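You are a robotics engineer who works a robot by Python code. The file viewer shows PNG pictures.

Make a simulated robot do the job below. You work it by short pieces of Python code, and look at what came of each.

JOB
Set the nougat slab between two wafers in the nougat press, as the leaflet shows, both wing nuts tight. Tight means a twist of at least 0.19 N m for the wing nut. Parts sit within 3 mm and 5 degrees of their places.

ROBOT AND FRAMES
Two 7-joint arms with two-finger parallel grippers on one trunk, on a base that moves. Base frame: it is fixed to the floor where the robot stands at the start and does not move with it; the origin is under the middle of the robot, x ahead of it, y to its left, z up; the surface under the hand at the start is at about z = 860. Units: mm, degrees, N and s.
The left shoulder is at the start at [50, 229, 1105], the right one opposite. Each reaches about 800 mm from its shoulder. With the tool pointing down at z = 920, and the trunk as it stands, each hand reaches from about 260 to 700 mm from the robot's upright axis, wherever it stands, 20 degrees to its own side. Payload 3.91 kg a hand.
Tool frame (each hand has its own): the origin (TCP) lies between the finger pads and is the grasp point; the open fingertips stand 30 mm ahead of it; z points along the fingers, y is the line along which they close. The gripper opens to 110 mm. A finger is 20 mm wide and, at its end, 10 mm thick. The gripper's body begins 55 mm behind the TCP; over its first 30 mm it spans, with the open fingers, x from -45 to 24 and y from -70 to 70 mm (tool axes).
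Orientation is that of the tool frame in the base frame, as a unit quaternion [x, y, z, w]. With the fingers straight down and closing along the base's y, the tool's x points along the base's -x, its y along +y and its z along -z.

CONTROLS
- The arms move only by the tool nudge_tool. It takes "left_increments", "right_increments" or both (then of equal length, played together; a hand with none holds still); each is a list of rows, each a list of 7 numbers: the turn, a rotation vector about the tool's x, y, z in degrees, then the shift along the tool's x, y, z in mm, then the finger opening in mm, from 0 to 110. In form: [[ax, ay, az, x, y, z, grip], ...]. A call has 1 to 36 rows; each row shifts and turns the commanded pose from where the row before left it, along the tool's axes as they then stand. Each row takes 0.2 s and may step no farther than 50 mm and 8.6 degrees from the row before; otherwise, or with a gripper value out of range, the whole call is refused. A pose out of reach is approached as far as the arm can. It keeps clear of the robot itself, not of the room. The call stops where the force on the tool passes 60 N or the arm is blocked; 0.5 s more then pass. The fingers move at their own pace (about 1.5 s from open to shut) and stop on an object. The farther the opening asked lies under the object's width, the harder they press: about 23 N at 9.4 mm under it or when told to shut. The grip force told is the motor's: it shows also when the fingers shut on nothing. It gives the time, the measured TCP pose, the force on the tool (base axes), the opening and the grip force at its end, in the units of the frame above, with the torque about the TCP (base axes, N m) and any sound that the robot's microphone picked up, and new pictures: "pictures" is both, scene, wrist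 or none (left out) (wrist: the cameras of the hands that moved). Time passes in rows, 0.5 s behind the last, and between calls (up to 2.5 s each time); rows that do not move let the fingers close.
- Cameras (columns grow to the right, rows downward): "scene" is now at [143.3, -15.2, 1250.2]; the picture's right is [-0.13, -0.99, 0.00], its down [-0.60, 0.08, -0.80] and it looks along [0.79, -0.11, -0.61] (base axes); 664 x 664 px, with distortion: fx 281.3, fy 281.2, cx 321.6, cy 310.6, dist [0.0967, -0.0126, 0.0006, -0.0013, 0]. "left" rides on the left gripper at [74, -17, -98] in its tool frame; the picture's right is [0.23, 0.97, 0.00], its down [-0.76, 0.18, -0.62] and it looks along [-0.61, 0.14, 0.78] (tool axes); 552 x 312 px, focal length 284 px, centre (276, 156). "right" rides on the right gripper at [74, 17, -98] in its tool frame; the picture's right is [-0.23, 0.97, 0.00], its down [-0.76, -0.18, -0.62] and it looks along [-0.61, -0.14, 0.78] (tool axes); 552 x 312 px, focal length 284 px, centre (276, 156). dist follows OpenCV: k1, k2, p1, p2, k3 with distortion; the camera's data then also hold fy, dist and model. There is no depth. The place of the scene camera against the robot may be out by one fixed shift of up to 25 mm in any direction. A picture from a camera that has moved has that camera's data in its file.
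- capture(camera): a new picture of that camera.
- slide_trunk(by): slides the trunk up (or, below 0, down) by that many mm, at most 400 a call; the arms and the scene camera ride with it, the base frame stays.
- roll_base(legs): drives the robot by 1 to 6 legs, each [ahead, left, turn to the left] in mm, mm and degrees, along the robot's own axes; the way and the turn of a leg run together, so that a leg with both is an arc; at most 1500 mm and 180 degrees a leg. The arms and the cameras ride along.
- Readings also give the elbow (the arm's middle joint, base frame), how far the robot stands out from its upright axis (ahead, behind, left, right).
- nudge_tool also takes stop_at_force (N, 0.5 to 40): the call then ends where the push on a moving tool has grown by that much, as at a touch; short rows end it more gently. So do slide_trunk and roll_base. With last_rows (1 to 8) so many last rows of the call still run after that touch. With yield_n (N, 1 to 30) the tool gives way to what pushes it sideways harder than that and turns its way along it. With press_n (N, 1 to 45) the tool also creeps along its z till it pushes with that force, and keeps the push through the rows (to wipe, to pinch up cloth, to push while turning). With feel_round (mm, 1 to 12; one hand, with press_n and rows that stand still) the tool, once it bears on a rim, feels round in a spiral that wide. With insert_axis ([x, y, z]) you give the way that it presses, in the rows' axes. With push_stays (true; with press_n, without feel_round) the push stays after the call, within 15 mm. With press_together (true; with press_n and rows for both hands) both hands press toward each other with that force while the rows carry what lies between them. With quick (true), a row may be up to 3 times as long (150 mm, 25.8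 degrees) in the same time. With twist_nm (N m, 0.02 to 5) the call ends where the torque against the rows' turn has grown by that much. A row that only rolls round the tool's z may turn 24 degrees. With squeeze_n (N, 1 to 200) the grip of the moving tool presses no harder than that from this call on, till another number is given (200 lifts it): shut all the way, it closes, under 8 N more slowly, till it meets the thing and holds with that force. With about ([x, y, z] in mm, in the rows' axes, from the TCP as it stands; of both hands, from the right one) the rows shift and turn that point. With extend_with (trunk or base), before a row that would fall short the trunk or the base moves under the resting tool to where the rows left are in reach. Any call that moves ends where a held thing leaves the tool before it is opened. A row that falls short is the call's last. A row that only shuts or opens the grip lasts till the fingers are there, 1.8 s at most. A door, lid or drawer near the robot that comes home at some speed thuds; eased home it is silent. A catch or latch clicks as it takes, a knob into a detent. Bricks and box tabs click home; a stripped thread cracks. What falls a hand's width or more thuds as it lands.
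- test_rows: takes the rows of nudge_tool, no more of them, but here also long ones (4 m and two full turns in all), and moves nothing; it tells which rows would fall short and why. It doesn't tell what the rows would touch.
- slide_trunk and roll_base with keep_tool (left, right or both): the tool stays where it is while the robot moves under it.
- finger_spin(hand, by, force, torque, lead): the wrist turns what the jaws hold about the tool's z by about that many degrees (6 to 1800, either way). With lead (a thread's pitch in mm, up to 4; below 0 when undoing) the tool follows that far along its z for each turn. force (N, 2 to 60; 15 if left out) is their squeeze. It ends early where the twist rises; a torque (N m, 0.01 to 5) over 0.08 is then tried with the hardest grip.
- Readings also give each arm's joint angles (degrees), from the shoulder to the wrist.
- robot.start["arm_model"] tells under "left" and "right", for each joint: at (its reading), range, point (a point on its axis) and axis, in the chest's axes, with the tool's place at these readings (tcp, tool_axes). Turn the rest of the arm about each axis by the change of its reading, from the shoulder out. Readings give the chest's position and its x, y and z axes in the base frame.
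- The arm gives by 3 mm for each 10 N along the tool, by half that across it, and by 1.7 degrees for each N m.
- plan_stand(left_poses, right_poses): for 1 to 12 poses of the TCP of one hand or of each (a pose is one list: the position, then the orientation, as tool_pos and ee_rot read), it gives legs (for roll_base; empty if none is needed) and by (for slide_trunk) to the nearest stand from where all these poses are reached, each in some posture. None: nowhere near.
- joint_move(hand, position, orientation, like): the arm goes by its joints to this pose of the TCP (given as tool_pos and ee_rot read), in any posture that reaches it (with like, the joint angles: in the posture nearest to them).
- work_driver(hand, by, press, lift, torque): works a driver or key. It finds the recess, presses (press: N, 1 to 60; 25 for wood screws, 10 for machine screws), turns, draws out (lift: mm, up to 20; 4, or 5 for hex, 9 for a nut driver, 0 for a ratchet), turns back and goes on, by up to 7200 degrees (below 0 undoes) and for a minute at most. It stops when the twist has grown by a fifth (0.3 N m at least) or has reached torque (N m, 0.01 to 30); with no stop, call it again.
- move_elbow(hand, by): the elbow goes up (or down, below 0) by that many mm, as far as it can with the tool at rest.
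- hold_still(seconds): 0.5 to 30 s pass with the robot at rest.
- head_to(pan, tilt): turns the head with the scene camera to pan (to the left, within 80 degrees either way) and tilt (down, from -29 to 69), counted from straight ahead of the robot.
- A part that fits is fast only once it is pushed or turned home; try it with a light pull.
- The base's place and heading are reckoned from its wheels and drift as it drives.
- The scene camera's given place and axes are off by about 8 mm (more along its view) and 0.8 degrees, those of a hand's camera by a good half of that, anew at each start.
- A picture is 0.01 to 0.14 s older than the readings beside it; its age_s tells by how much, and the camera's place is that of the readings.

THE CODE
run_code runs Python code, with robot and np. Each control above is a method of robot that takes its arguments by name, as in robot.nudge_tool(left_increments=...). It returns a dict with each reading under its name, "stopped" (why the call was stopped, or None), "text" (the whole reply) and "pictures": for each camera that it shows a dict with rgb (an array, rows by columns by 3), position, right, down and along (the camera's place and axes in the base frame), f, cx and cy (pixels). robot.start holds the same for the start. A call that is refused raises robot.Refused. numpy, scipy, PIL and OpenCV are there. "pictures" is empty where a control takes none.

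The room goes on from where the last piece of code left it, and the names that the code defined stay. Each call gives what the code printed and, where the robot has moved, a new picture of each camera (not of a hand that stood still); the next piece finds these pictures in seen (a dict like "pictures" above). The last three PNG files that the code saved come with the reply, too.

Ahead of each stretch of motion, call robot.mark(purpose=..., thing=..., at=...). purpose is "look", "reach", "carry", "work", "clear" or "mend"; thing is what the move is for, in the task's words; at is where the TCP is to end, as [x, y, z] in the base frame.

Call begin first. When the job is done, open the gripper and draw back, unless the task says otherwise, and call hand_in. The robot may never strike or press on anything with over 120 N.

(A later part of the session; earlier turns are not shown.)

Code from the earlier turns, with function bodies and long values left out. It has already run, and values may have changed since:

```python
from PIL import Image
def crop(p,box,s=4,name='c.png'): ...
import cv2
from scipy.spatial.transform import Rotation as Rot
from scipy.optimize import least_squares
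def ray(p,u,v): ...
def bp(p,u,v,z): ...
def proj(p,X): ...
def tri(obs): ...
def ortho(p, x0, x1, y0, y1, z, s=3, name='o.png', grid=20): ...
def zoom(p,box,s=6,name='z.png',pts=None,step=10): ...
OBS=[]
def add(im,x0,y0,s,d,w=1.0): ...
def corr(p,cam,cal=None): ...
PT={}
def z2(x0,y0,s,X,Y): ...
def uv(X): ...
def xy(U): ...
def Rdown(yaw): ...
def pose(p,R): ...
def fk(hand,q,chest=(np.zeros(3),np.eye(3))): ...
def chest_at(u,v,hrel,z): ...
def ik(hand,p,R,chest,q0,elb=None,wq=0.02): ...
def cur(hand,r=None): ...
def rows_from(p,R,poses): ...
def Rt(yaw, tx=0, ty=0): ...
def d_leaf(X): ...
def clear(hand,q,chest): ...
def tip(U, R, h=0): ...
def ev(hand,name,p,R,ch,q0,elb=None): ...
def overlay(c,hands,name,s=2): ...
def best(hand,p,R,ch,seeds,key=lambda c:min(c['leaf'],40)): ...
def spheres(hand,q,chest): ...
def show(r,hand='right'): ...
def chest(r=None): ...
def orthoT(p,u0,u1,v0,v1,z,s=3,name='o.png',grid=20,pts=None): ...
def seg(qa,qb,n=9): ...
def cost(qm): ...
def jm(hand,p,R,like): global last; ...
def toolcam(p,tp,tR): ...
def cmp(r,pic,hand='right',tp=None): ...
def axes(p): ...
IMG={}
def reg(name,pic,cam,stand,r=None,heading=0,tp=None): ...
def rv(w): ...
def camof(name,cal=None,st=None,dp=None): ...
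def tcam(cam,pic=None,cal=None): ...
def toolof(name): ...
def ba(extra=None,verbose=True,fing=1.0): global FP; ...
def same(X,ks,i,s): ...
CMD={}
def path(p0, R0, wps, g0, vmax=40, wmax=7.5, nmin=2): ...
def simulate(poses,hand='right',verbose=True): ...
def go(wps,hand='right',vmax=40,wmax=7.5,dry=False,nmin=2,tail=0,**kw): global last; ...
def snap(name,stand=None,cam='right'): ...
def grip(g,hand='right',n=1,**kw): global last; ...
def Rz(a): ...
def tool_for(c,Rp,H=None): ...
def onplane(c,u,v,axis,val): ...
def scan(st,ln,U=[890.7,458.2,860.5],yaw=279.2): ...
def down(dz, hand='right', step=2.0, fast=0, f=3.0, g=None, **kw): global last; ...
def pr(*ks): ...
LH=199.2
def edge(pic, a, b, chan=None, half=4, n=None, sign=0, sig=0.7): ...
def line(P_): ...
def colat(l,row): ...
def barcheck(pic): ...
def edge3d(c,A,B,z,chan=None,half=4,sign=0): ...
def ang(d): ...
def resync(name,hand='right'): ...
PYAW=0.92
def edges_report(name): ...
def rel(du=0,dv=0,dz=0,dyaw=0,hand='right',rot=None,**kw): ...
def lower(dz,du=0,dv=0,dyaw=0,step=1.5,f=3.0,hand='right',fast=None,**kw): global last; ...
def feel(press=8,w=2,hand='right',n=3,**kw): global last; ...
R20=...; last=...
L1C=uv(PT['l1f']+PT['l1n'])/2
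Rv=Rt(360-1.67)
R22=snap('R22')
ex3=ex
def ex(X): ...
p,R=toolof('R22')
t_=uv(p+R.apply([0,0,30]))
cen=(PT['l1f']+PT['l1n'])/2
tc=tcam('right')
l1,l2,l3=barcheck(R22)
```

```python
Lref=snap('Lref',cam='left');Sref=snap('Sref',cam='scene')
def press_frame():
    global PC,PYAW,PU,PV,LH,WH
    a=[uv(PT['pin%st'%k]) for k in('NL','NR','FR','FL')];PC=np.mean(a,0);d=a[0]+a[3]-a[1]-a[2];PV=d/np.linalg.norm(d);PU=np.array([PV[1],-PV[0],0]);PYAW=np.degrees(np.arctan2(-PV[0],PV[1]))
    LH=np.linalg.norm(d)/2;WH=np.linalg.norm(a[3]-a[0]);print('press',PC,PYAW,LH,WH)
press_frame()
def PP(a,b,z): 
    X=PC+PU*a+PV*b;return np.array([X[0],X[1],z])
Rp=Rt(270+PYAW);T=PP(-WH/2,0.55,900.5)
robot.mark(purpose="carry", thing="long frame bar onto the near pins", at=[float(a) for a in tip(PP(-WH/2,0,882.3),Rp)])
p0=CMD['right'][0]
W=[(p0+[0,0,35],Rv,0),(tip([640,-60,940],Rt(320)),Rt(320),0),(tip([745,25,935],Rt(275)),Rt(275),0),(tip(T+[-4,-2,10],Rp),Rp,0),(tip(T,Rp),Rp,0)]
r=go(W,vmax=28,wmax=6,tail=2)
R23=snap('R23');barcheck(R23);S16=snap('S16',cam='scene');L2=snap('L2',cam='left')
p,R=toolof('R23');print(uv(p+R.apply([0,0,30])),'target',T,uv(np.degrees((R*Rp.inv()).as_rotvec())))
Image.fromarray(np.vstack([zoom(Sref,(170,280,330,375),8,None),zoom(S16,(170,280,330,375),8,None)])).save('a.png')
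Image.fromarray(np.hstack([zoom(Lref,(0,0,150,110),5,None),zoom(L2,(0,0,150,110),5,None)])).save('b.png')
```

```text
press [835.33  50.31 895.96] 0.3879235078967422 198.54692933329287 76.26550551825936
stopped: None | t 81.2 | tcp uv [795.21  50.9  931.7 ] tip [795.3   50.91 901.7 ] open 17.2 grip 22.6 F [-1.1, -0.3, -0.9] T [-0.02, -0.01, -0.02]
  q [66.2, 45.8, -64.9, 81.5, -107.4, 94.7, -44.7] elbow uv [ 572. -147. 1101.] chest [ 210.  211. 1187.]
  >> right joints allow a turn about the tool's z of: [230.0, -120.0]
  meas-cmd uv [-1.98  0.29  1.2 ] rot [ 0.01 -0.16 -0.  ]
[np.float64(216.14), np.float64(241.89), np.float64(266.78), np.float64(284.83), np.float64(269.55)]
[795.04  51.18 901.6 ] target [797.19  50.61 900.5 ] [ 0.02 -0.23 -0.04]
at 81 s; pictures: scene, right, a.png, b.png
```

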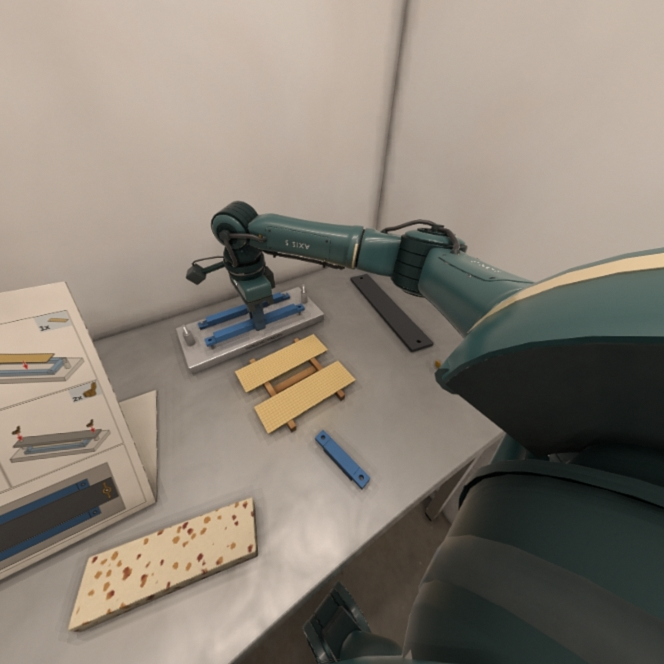

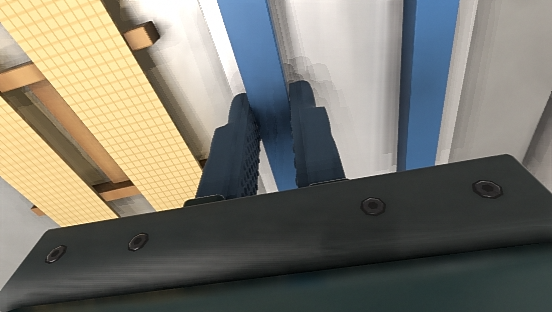

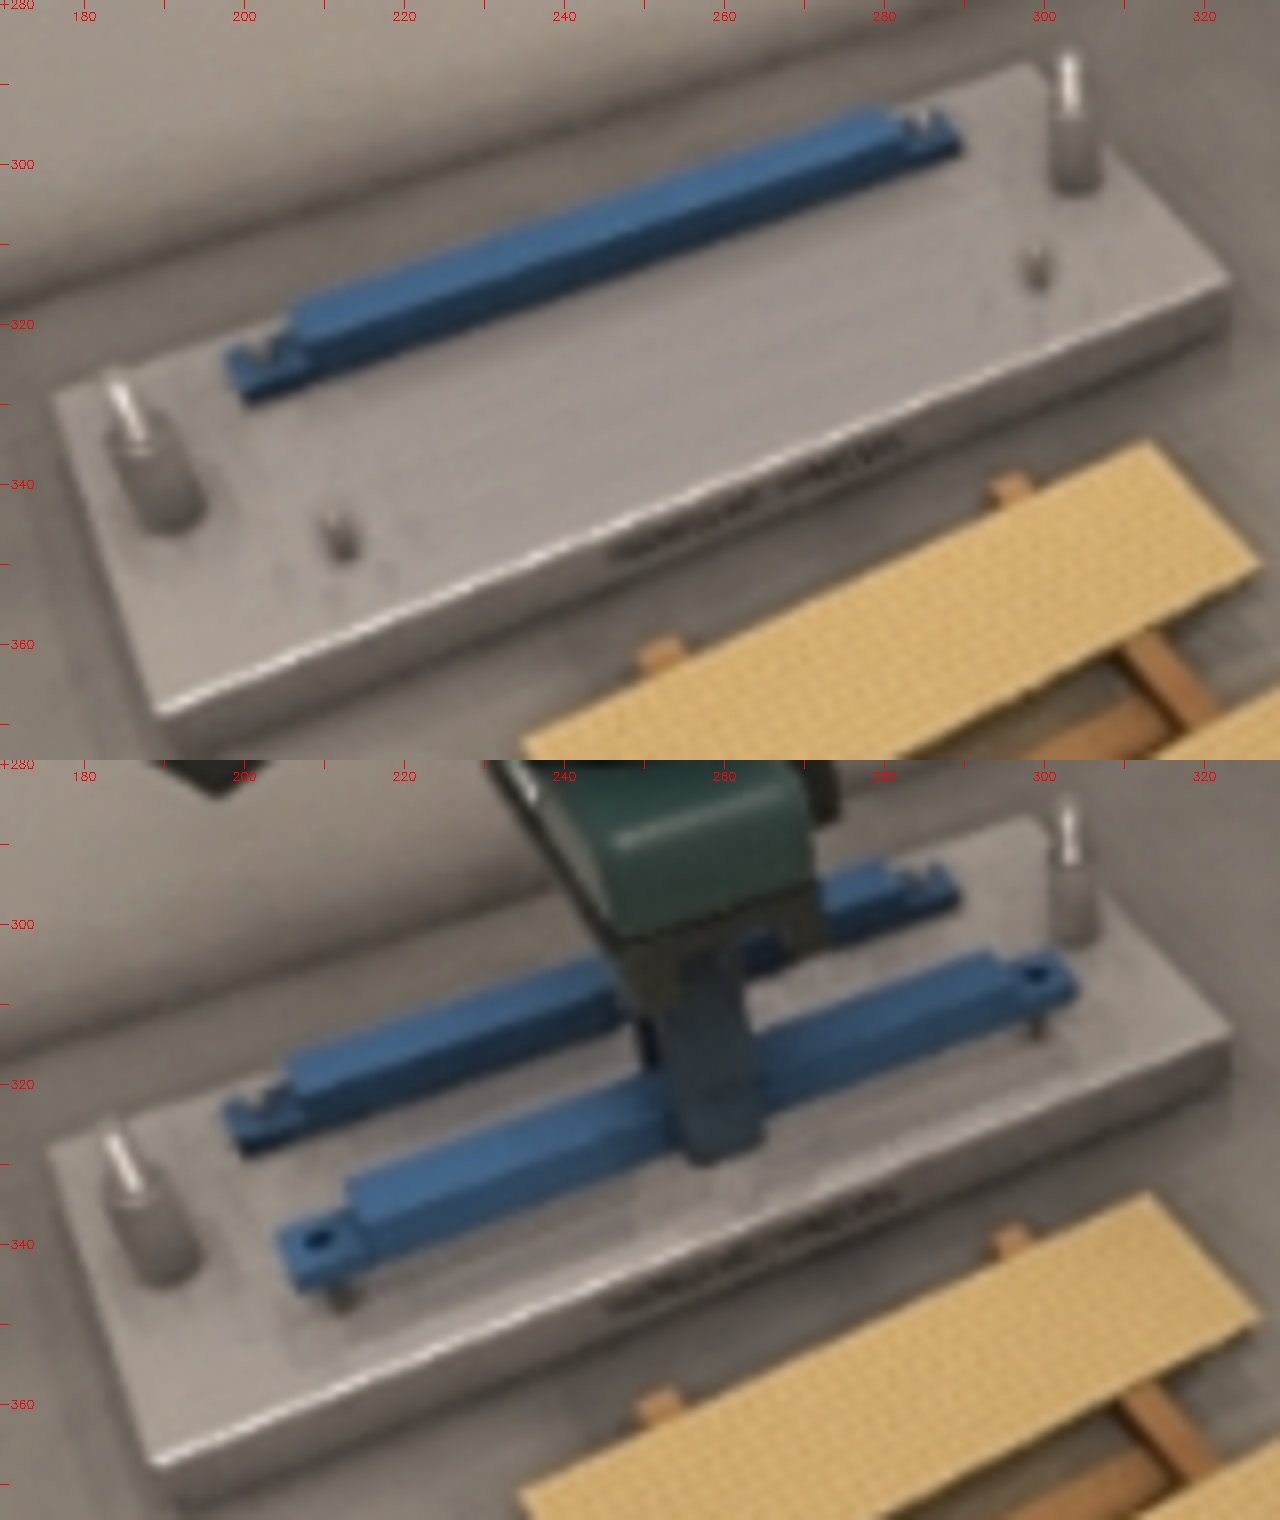

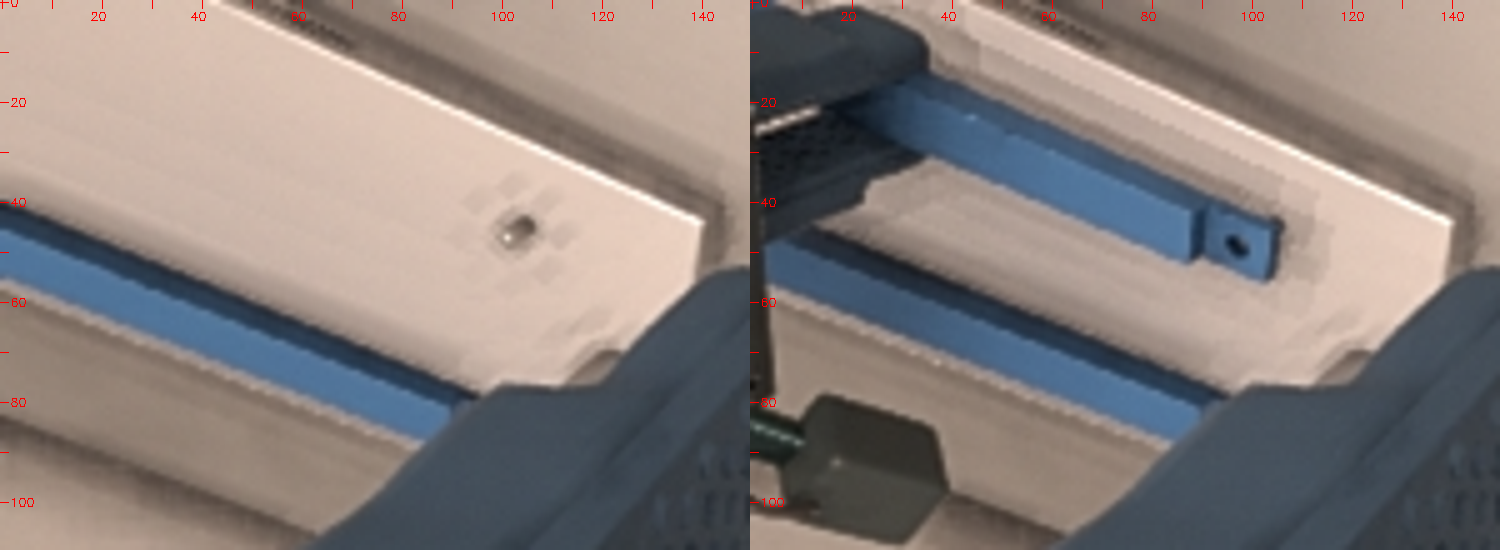

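```python
def shift(pa,pb,box):
    x0,y0,x1,y1=box;A=cv2.GaussianBlur(cv2.cvtColor(pa['rgb'],cv2.COLOR_RGB2GRAY).astype(np.float32),(0,0),0.8);B=cv2.GaussianBlur(cv2.cvtColor(pb['rgb'],cv2.COLOR_RGB2GRAY).astype(np.float32),(0,0),0.8)
    M=np.array([[1,0,x0],[0,1,y0]],np.float32)
    _,M=cv2.findTransformECC(A[y0:y1,x0:x1].copy(),B,M,cv2.MOTION_TRANSLATION,(3,100,1e-6),None,1)
    return M[:,2]-[x0,y0]
def loc(name,obs,sp=1.2,sr=0.15,verbose=True):
    X=np.array([PT[k] if isinstance(k,str) else k for k,_ in obs]);U=np.array([u for _,u in obs])
    f=lambda dp:np.concatenate([((proj(camof(name,dp=dp),X)-U)/0.3).ravel(),dp/np.array([sp]*3+[sr]*3)])
    s=least_squares(f,np.zeros(6));IMG[name]['dp']=s.x
    if verbose: print(name,'dp uv',uv(s.x[:3]),uv(s.x[3:]),'res',(proj(camof(name),X)-U).round(1).tolist())
def track(name,ref,keys,pic=None,half=7):
    # follow fitted points from a reference picture into a like picture
    pa,pb=IMG[ref]['pic'],IMG[name]['pic'];obs=[]
    for k in keys:
        a=proj(camof(ref),PT[k])[0];b=proj(camof(name),PT[k])[0];x,y=int(round(a[0])),int(round(a[1]))
        A=cv2.cvtColor(pa['rgb'],cv2.COLOR_RGB2GRAY).astype(np.float32);B=cv2.cvtColor(pb['rgb'],cv2.COLOR_RGB2GRAY).astype(np.float32)
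        M=np.array([[1,0,x-half+b[0]-a[0]],[0,1,y-half+b[1]-a[1]]],np.float32)
        try:
            cc,M=cv2.findTransformECC(A[y-half:y+half+1,x-half:x+half+1].copy(),B,M,cv2.MOTION_TRANSLATION,(3,100,1e-6),None,1)
            if cc>0.93: obs.append((k,a+M[:,2]-[x-half,y-half]))
        except cv2.error: pass
    print([k for k,_ in obs]);loc(name,obs,sp=3,sr=.3)
track('S16','S15',['pNL','pNR','pFL','pFR','w1NL','w1NR','w2NL','w2FL','w2FR','sb1f','sb1n','stL','stR'])
c=camof('S16');zt=901.3+7.1
for a,k in(((319,480),'pinNLt'),((1035,214),'pinNRt')): print('scene',k,uv(bp(c,*z2(170,280,8,*a),zt)-PT[k]))
s=shift(Lref,L2,(115,28,148,56));print(s)
c=camof('Lref');print('left cam',uv(bp(c,*(np.array(z2(0,0,5,487,245))-s),zt)-bp(c,*z2(0,0,5,507,236),895.96)))
c=camof('R23')
for nm,a,z,chn in(('farbar far top',WH/2+8.8,896.4,[1,0,0]),('farbar near top',WH/2-8.8,896.4,[0,0,1]),('plate far',65.1,882.3,None),('plate near',-64.6,882.3,None)):
    m,d=edge3d(c,PP(a,38,z),PP(a,-45 if a>0 else 5,z),z,chn,half=6);print(nm,'off',round((np.append(m,0)-PC)@PU-a,2),'ang',round(ang(d)-PYAW,2))
m,d=edge3d(c,uv(PT['w2FL'])*.8+uv(PT['w2FR'])*.2,uv(PT['w2FL'])*.45+uv(PT['w2FR'])*.55,PT['w2FL'][2],[1,0,0]);a_,b_=uv(PT['w2FL']),uv(PT['w2FR']);print('w2 far',m[0]-np.interp(m[1],[b_[1],a_[1]],[b_[0],a_[0]]),ang(d)-ang(a_-b_))
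```

```text
['pNL', 'pNR', 'pFL', 'pFR', 'w1NL', 'w1NR', 'w2NL', 'w2FL', 'w2FR', 'sb1f', 'sb1n', 'stL', 'stR']
S16 dp uv [ 0.65 -0.08  0.83] [ 0.1   0.05 -0.13] res [[-0.0, 0.0], [0.1, 0.2], [0.1, 0.2], [-0.0, 0.1], [0.0, -0.0], [-0.0, 0.0], [0.0, -0.2], [0.0, 0.0], [-0.1, -0.0], [0.0, -0.0], [-0.0, 0.1], [-0.1, -0.2], [0.0, -0.2]]
scene pinNLt [-1.64 -0.41 12.43]
scene pinNRt [-3.17  0.59 12.45]
[ 0.08 -0.07]
left cam [-1.16 -0.33 12.44]
farbar far top off 1.63 ang 0.21
farbar near top off 1.22 ang 0.23
plate far off -0.34 ang 0.27
plate near off 0.24 ang 0.13
w2 far -1.5834199171416685 -0.048005170647400064
at 81 s; pictures: none, as the robot has not moved
```

```python
r=lower(20.5,du=1.9,dv=-0.1,dyaw=0.3,step=1.3,f=9)
S17=snap('S17',cam='scene');L3=snap('L3',cam='left');R24=snap('R24');barcheck(R24)
zoom(S17,(170,280,330,375),8,'a.png');zoom(L3,(0,0,150,110),6,'b.png')
```

```text
stopped: stopped in row 9 (right hand): the force on the tool changed by as much as was asked; the commanded pose now lies on the row's line, as far along as the tool got | t 83.4 | tcp uv [799.03  50.36 926.9 ] tip [798.91  50.31 896.9 ] open 17.0 grip 22.3 F [-2.6, 0.9, 0.9] T [0.03, 0.07, -0.01]
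  q [66.2, 45.2, -65.1, 80.0, -107.5, 94.4, -45.7] elbow uv [ 571. -148. 1103.] chest [ 209.  212. 1187.]
  >> right joints allow a turn about the tool's z of: [230.0, -120.0]
  >> stopped in row 9 (right hand): the force on the tool changed by as much as was asked; the commanded pose now lies on the row's line, as far along as the tool got
[np.float64(216.47), np.float64(241.98), np.float64(266.92), np.float64(284.8), np.float64(269.43)]
at 83 s; pictures: scene, right, a.png, b.png
```

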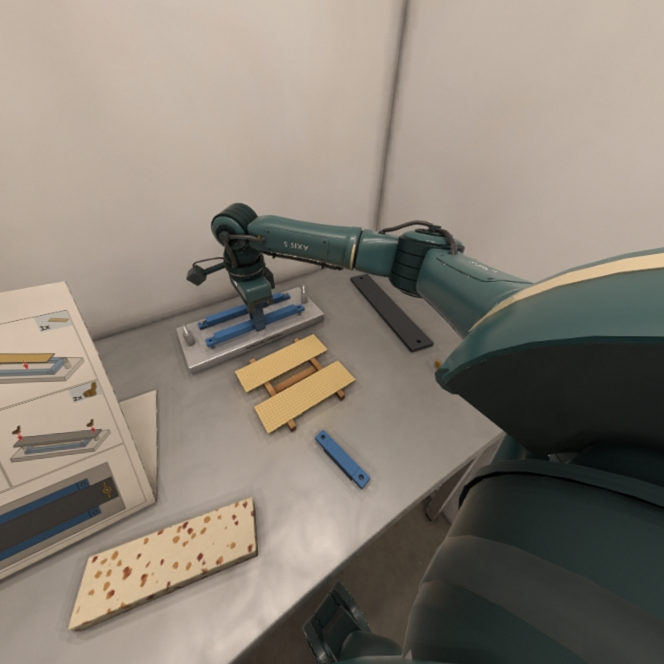

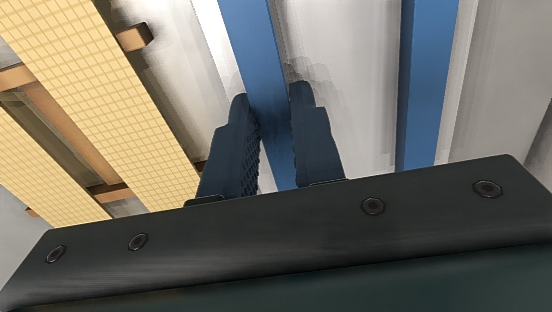

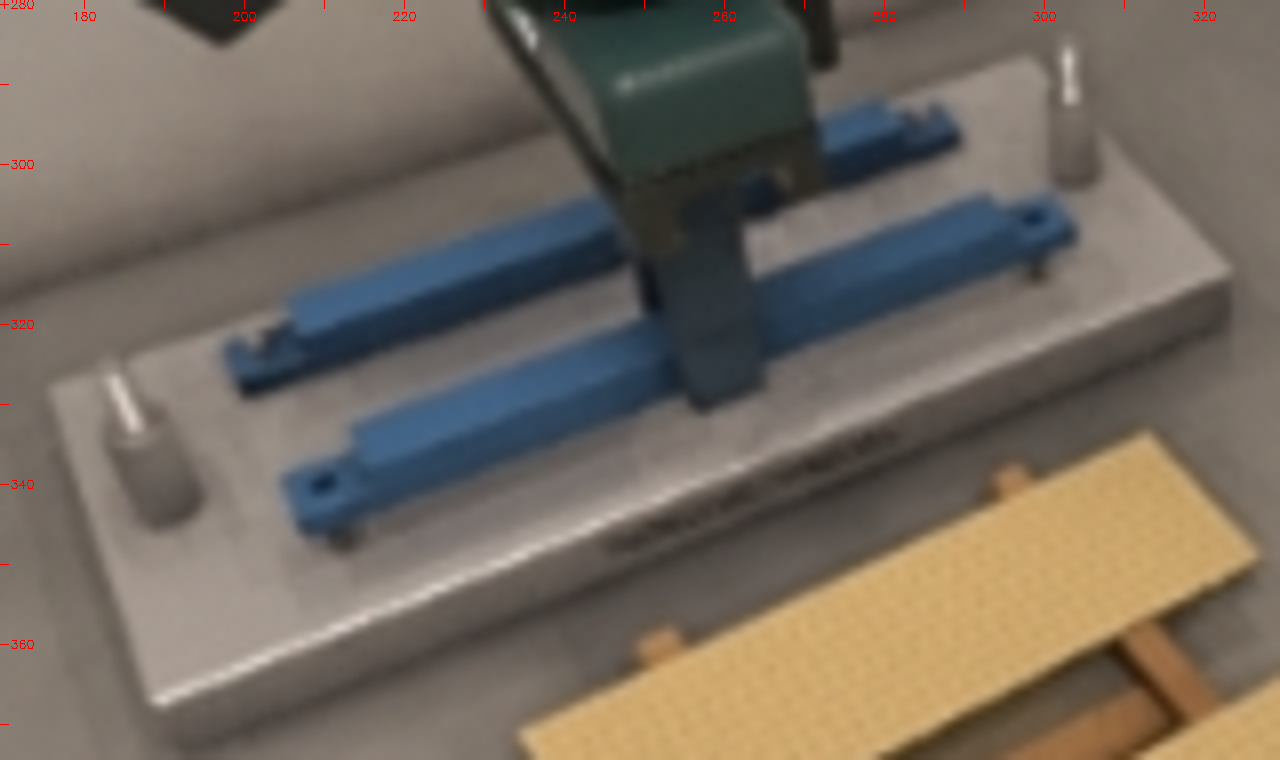

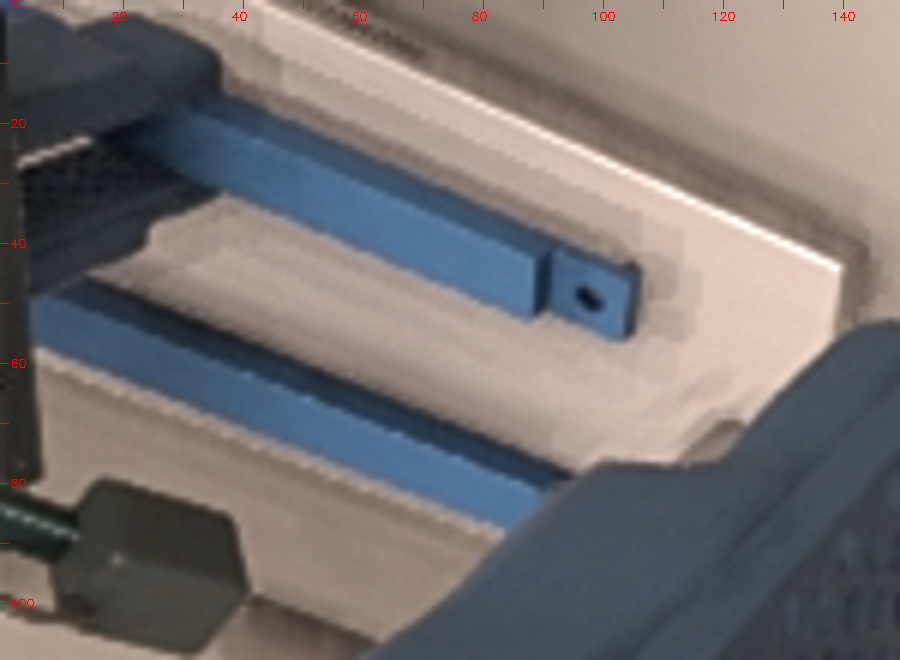

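```python
r=lower(16,du=-1.6,step=1.0,f=9)
S17=snap('S17',cam='scene');L3=snap('L3',cam='left');R24=snap('R24');barcheck(R24)
zoom(S17,(170,280,330,375),8,'a.png');zoom(L3,(0,0,150,110),6,'b.png')
```

```text
stopped: None | t 87.0 | tcp uv [797.46  51.44 912.8 ] tip [797.42  51.39 882.8 ] open 17.0 grip 23.1 F [-0.7, 0.0, 4.8] T [0.03, 0.0, -0.03]
  q [64.9, 45.0, -65.6, 79.6, -108.3, 92.7, -45.8] elbow uv [ 571. -144. 1095.] chest [ 209.  212. 1188.]
  >> right joints allow a turn about the tool's z of: [230.0, -120.0]
[np.float64(216.46), np.float64(241.96), np.float64(264.79), np.float64(282.86), np.float64(269.42)]
at 87 s; pictures: scene, right, a.png, b.png
```

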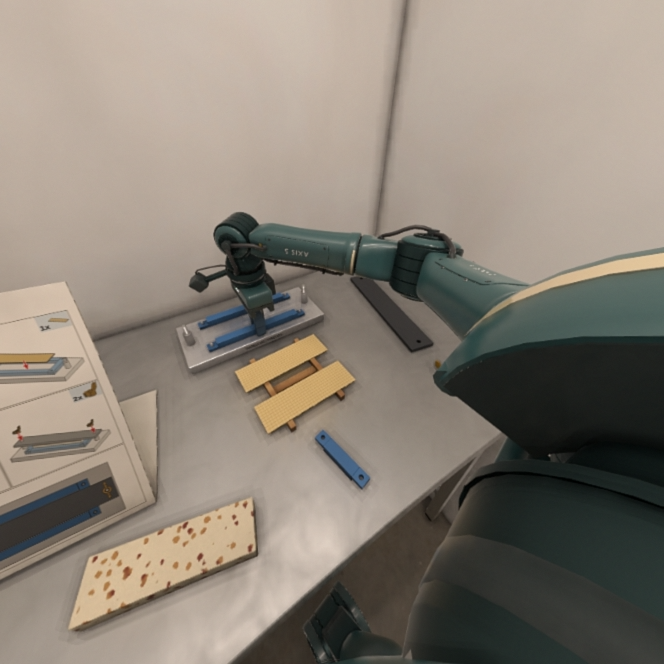

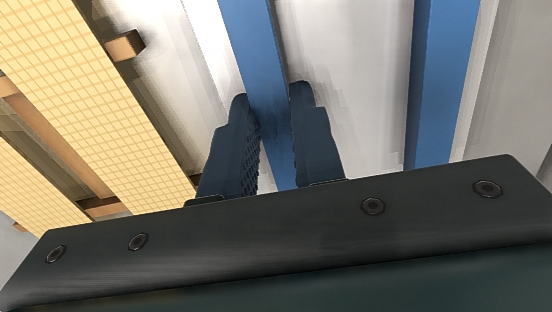

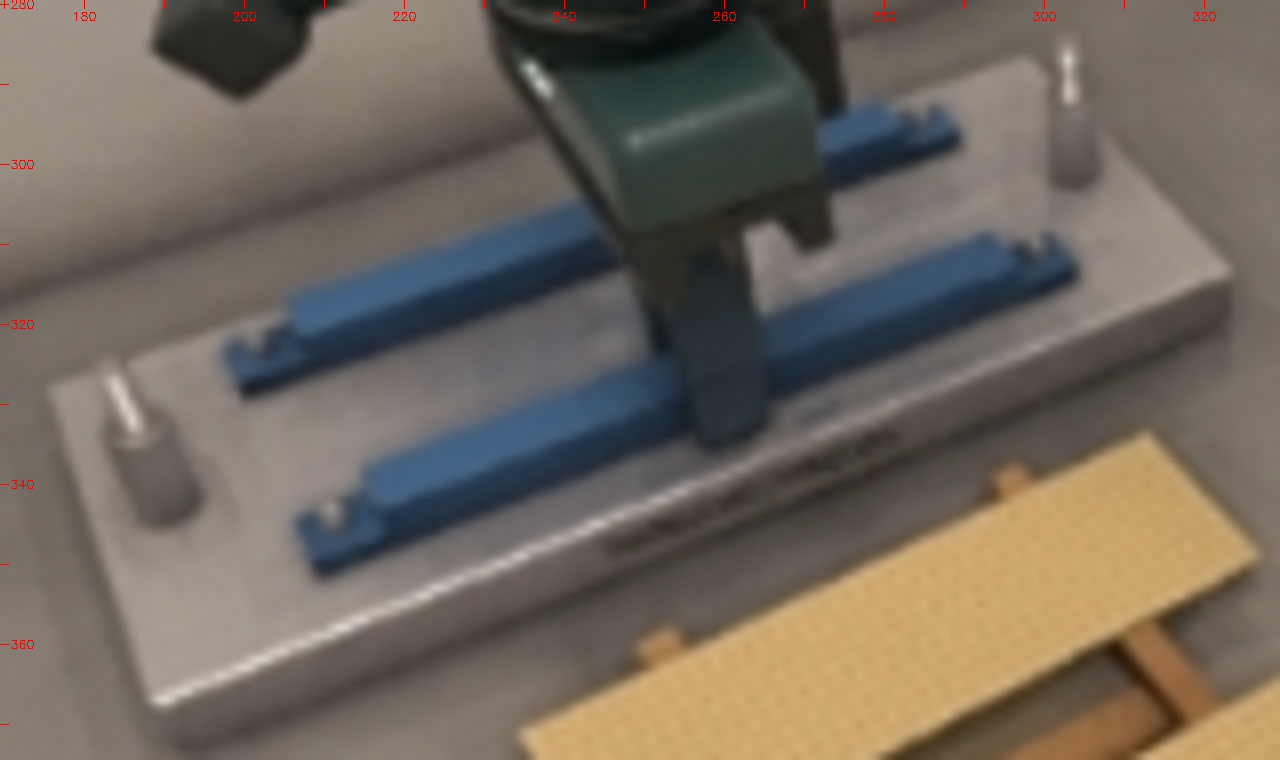

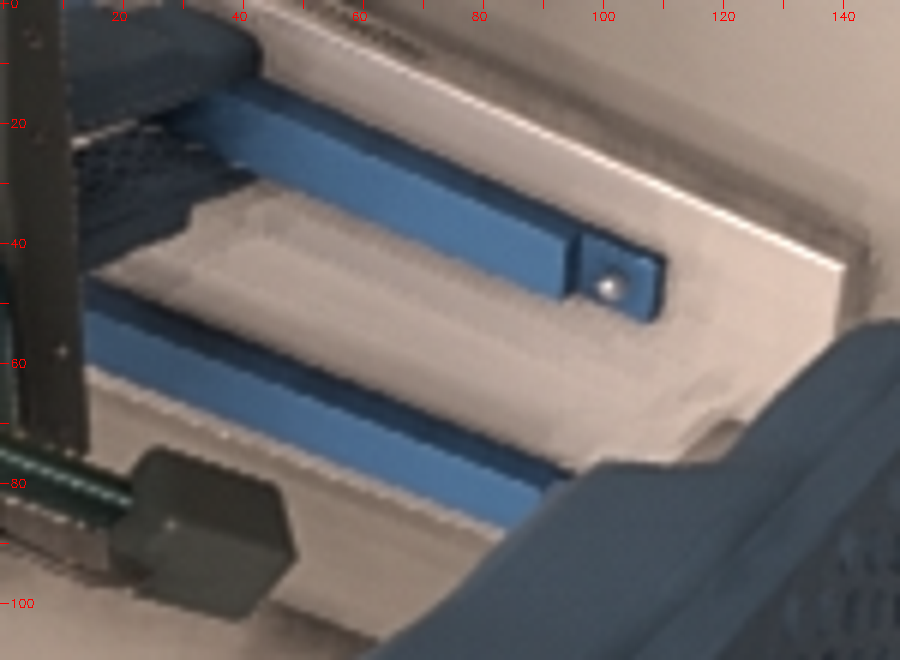

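```python
def trunk(by,**kw):
    global last
    z0=last['chest position'][2];r=robot.slide_trunk(by=float(by),**kw);last=r;show(r);print(r['trunk travel left (down, up)'])
    if 'keep_tool' not in kw:
        p,R,g=CMD['right'];CMD['right']=(p+[0,0,by],R,g)
    print('  meas-cmd',uv(cur('right')[0]-CMD['right'][0]));return r
robot.mark(purpose="clear", thing="long frame bar", at=[float(a) for a in xy([797,51,993])])
r=grip(40)
r=trunk(80)
R25=snap('R25')
a,b=uv(PT['sb1f']),uv(PT['sb1n']);SC=(a+b)/2;sy=np.degrees(np.arctan2((a-b)[1],(a-b)[0]));print(SC,sy)
Rs=Rt(270+sy)
robot.mark(purpose="reach", thing="short frame bar", at=[float(x) for x in tip([SC[0],SC[1],864],Rs)])
W=[(tip([560,45,940],Rt(280)),Rt(280),110),(tip([SC[0],SC[1],888],Rs),Rs,110)]
go(W,dry=True);ev('right','sb1',tip([SC[0],SC[1],864],Rs),Rs,chest(),[47,67,-85,135,-125,79,-10])
```

```text
stopped: None | t 88.4 | tcp uv [797.47  51.34 912.8 ] tip [797.43  51.29 882.8 ] open 40.3 grip 0.1 F [-0.1, -0.1, 0.6] T [-0.01, 0.0, -0.01]
  q [64.9, 45.0, -65.6, 79.7, -108.3, 92.8, -45.8] elbow uv [ 571. -144. 1095.] chest [ 210.  212. 1187.]
  >> right joints allow a turn about the tool's z of: [230.0, -120.0]
stopped: None | t 89.9 | tcp uv [798.7   51.93 992.2 ] tip [798.62  51.83 962.2 ] open 40.3 grip 0.0 F [-0.5, -1.0, 0.2] T [0.0, 0.03, 0.01]
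  q [64.9, 44.9, -65.8, 79.5, -108.3, 92.6, -45.8] elbow uv [ 572. -144. 1174.] chest [ 209.  211. 1267.]
[-487.0, 16.0]
  meas-cmd [1.26 1.57 1.3 ]
[489.53  42.51 874.84] 13.236873909280797
sim: n 11 err 0.0 end q [  38.   69.  -78.  141. -131.   81.  -15.] {'leaf': 115, 'back': 112, 'rw': 99, 'lw': 619, 'tab': 23}
every row is in reach
sb1        err   0.0 [  44.   68.  -89.  138. -134.   76.  -14.] elb [ 474. -246. 1168.] {'leaf': 187, 'back': 401, 'rw': 104, 'lw': 626, 'tab': -1}
at 90 s; pictures: scene, right, left
```

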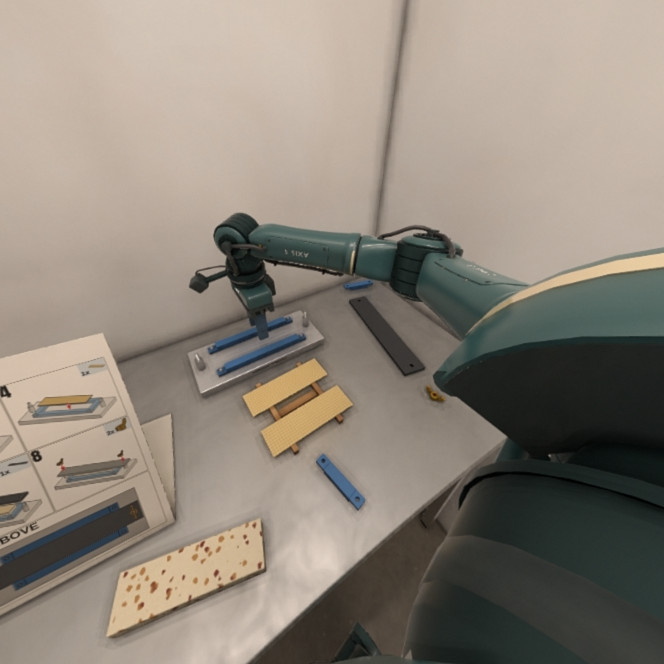

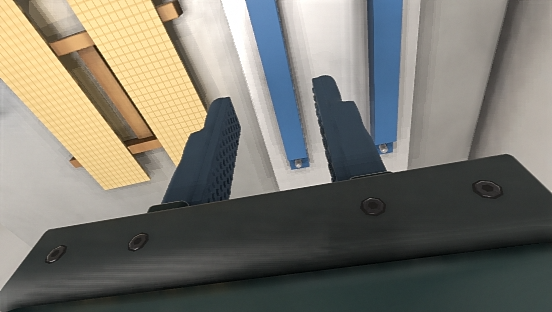

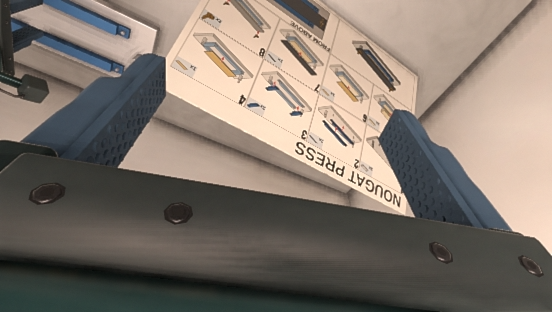

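```python
def bias(du,dv,dz,hand='right'):
    p,R,g=CMD[hand];CMD[hand]=(p+xy([du,dv,dz]),R,g)
bias(0.7,1.2,0.7)
W=[(tip([600,46,935],Rt(278)),Rt(278),110),(tip([SC[0],SC[1],884],Rs),Rs,110)]
r=go(W,vmax=35,tail=1)
R26=snap('R26')
orthoT(camof('R26'),420,560,-10,90,874.6,s=8,name='a.png',grid=10,pts=[a,b])
zoom(R25,(80,110,420,200),4,'b.png',pts=proj(camof('R25'),[PT[k] for k in('pinNRt','pinFRt','w1NR','w1FR')]))
```

```text
stopped: None | t 92.7 | tcp uv [486.6  42.9 913.5] tip [486.74  42.88 883.5 ] open 109.9 grip 0.0 F [0.3, 0.4, 0.4] T [0.02, -0.01, 0.01]
  q [35.9, 68.2, -77.2, 140.9, -132.0, 81.6, -15.5] elbow uv [ 461. -251. 1158.] chest [ 209.  211. 1267.]
  >> right joints allow a turn about the tool's z of: [230.0, -160.0]
  meas-cmd uv [-2.92  0.39 -0.5 ] rot [-0.03 -0.25  0.21]
at 93 s; pictures: scene, right, a.png, b.png
```

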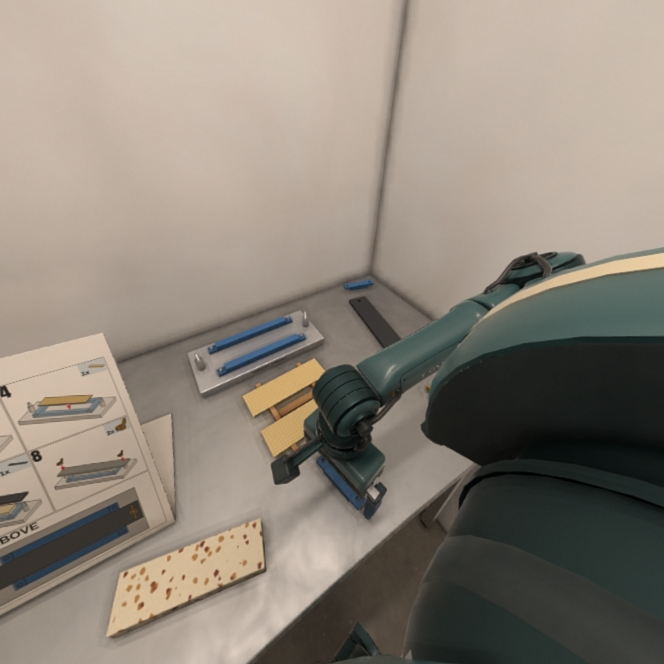

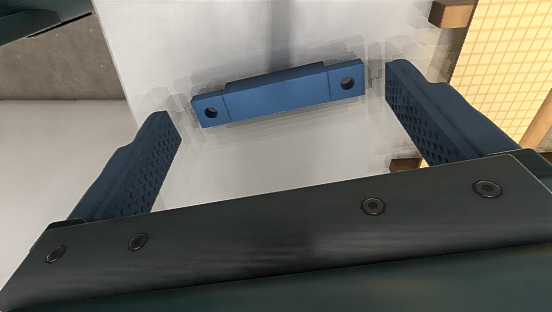

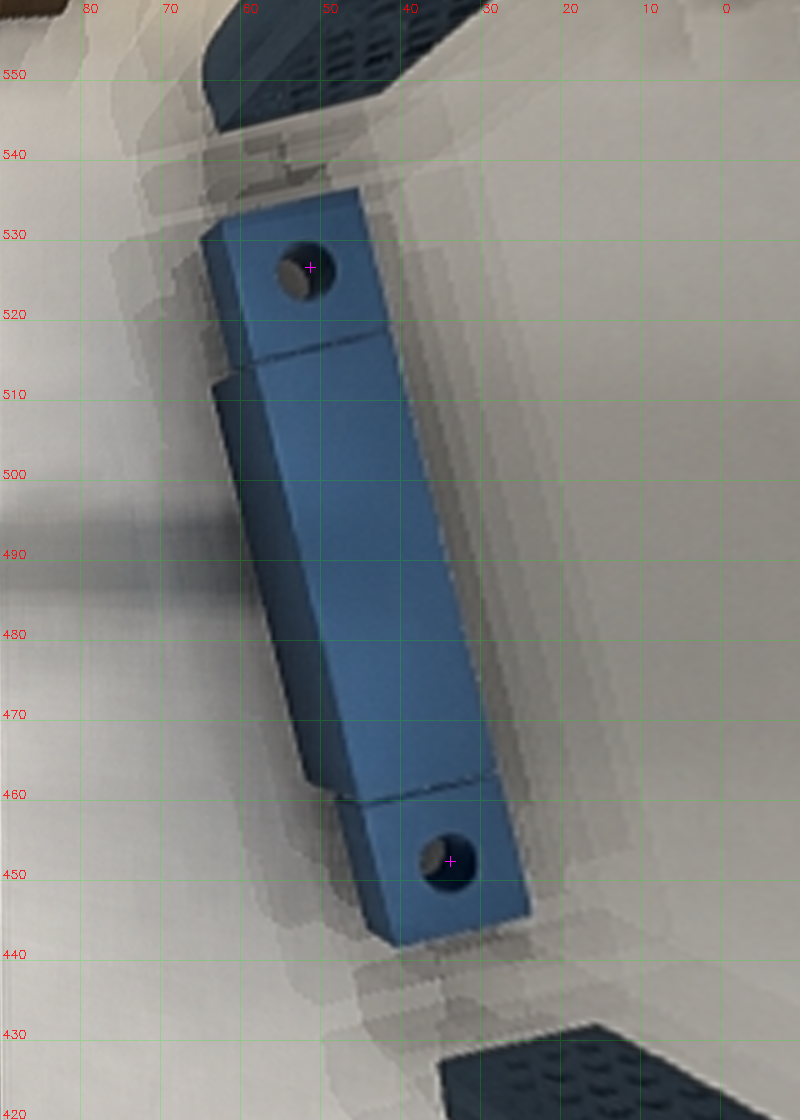

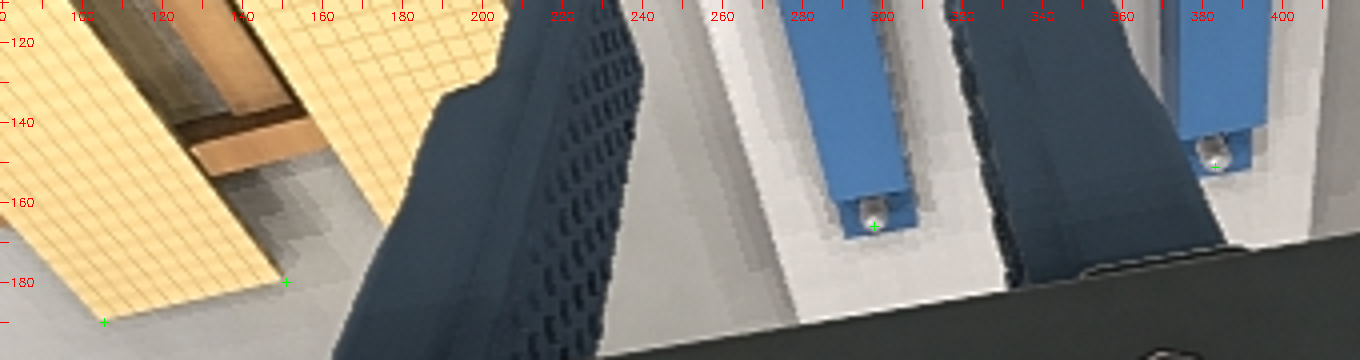

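```python
r=go([(tip([SC[0]-0.3,SC[1]+0.3,863.7],Rs),Rs,108)],vmax=7)
r=grip(0)
R27=snap('R27')
r=rel(0,0,12,vmax=5)
R28=snap('R28')
Image.fromarray(np.vstack([zoom(R27,(150,40,410,150),5,None),zoom(R28,(150,40,410,150),5,None)])).save('a.png')
```

```text
stopped: None | t 94.0 | tcp uv [489.25  40.76 892.8 ] tip [489.33  40.78 862.8 ] open 109.9 grip 0.0 F [0.3, -1.1, 0.1] T [-0.02, 0.02, -0.01]
  q [33.9, 67.3, -78.6, 137.9, -134.8, 79.1, -16.3] elbow uv [ 459. -247. 1155.] chest [ 209.  211. 1267.]
  >> right joints allow a turn about the tool's z of: [240.0, -160.0]
  meas-cmd uv [ 0.02 -2.05 -0.9 ] rot [ 0.03 -0.16  0.21]
stopped: None | t 95.2 | tcp uv [489.15  40.75 892.8 ] tip [489.23  40.76 862.8 ] open 93.1 grip 22.9 F [0.8, 0.7, 0.0] T [-0.01, -0.01, -0.01]
  q [33.8, 67.3, -78.6, 137.9, -134.8, 79.1, -16.3] elbow uv [ 459. -247. 1155.] chest [ 209.  211. 1267.]
  >> right joints allow a turn about the tool's z of: [240.0, -160.0]
stopped: None | t 96.4 | tcp uv [489.75  42.15 905.6 ] tip [489.83  42.17 875.6 ] open 93.1 grip 23.0 F [0.0, 0.5, 0.9] T [0.03, 0.01, -0.01]
  q [34.9, 67.9, -77.6, 139.6, -133.1, 80.5, -16.1] elbow uv [ 462. -249. 1157.] chest [ 209.  211. 1267.]
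  >> right joints allow a turn about the tool's z of: [240.0, -160.0]
  meas-cmd uv [ 0.52 -0.66 -0.1 ] rot [ 0.03 -0.16  0.21]
at 96 s; pictures: scene, right, a.png
```

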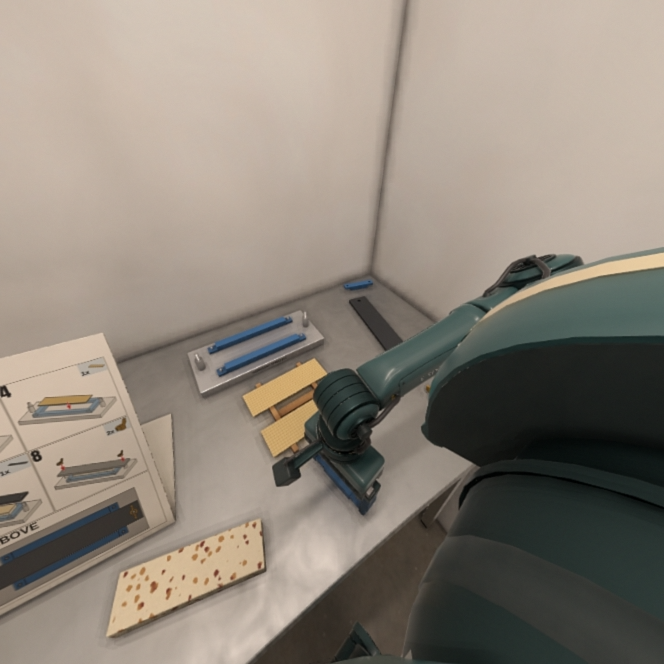

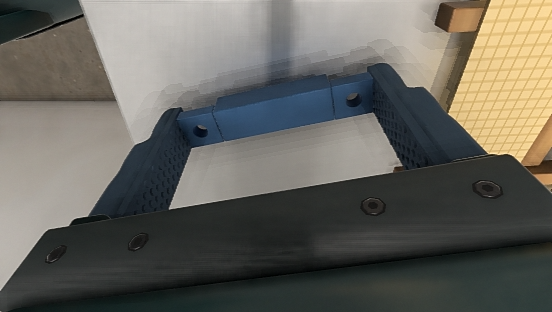

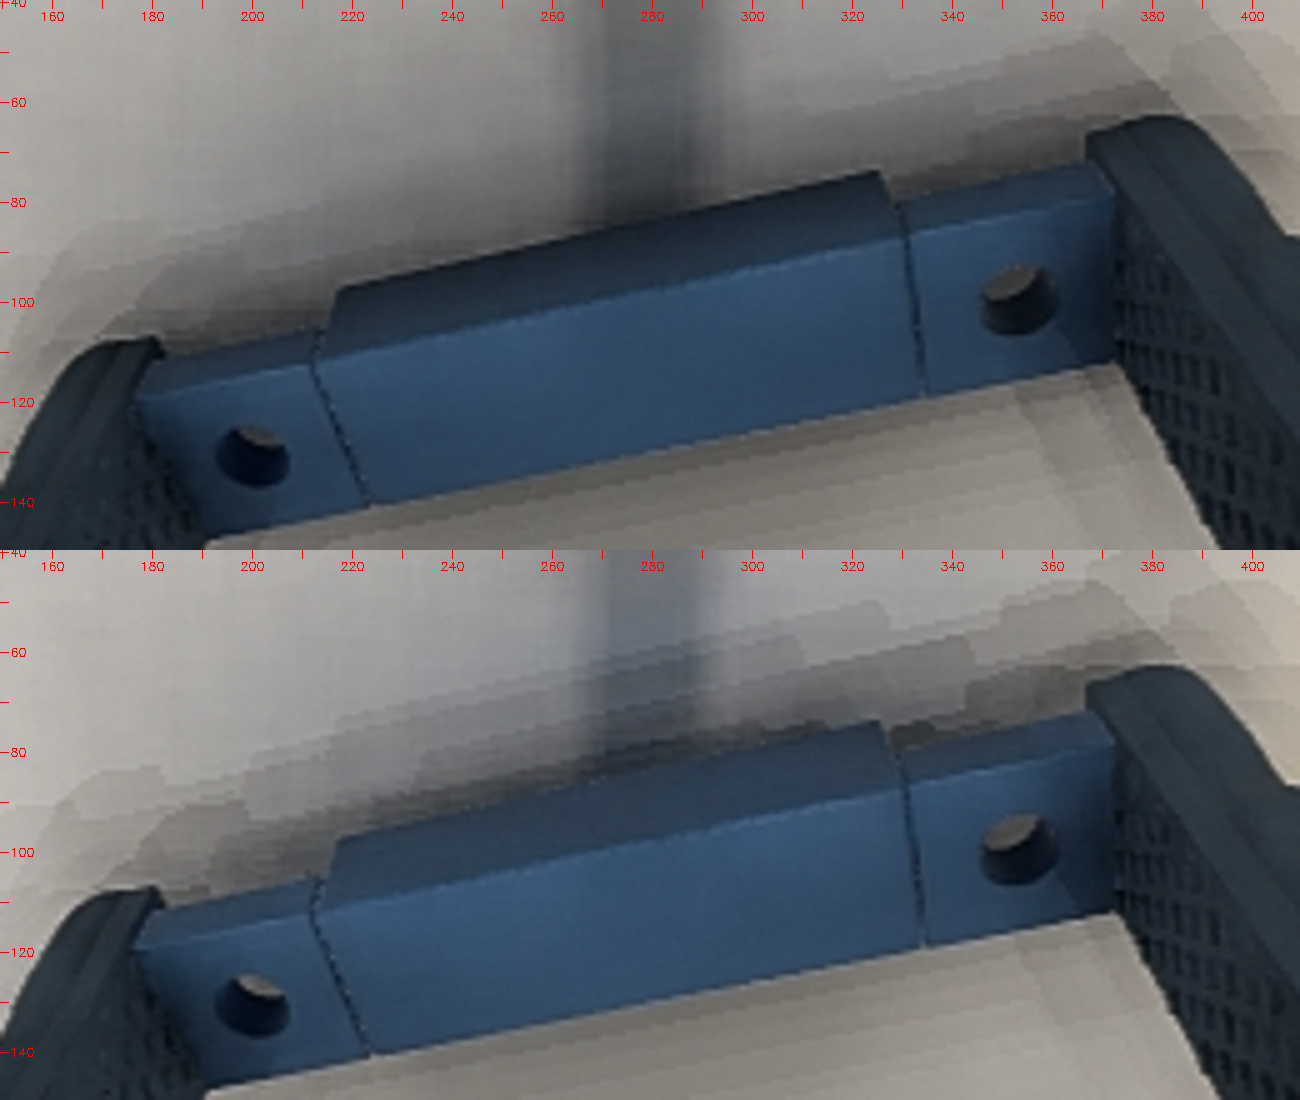

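```python
tc=tcam('right')
def inhand(pa,pb,dist):
    for z in np.arange(10,30,0.02):
        A,B=onplane(tc,*pa,2,z),onplane(tc,*pb,2,z)
        if np.linalg.norm(A-B)>=dist: return A,B
hA,hB=inhand(z2(150,40,5,253,457),z2(150,40,5,1018,299),WH);print(hA,hB)
def place_pose(hA,hB,targetA,targetB,Rnom):
    # tool pose (near Rnom, same tilt) that puts tool points hA,hB on the targets
    d=Rnom.apply(hB-hA);t=targetB-targetA
    a=np.arctan2(t[1],t[0])-np.arctan2(d[1],d[0]);R=Rot.from_rotvec([0,0,a])*Rnom
    return (targetA+targetB)/2-R.apply((hA+hB)/2),R
TOP=896.5
pS,RS=place_pose(hA,hB,xy(PP(-WH/2,LH/2,TOP)),xy(PP(WH/2,LH/2,TOP)),Rt(270));print(uv(pS+RS.apply([0,0,30])),np.degrees((RS*Rt(270).inv()).as_rotvec()))
robot.mark(purpose="carry", thing="short frame bar onto the left pins", at=[float(x) for x in pS])
W=[(tip([560,60,925],Rt(280)),Rt(280),0),(pS+xy([-60,-12,42]),RS,0),(pS+[0,0,31],RS,0)]
r=go(W,vmax=32,tail=1)
R29=snap('R29')
zoom(R29,(140,0,420,160),5,'a.png',pts=proj(camof('R29'),[PT[k] for k in('pinNLt','pinFLt','stL','postLt')]))
```

```text
[  0.26 -37.99  18.16] [ 0.64 38.28 18.16]
[834.51 149.14 884.66] [0.  0.  0.1]
stopped: None | t 99.6 | tcp uv [832.37 149.98 947.8 ] tip [832.54 149.99 917.8 ] open 93.1 grip 23.0 F [-0.4, -0.1, 0.4] T [-0.03, 0.0, -0.01]
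  q [66.5, 24.9, -68.6, 57.4, -113.8, 87.2, -47.3] elbow uv [ 602.  -45. 1159.] chest [ 210.  212. 1268.]
  >> right joints allow a turn about the tool's z of: [230.0, -120.0]
  meas-cmd uv [-2.14  0.84  2.14] rot [ 0.02 -0.32  0.37]
at 100 s; pictures: scene, right, a.png
```

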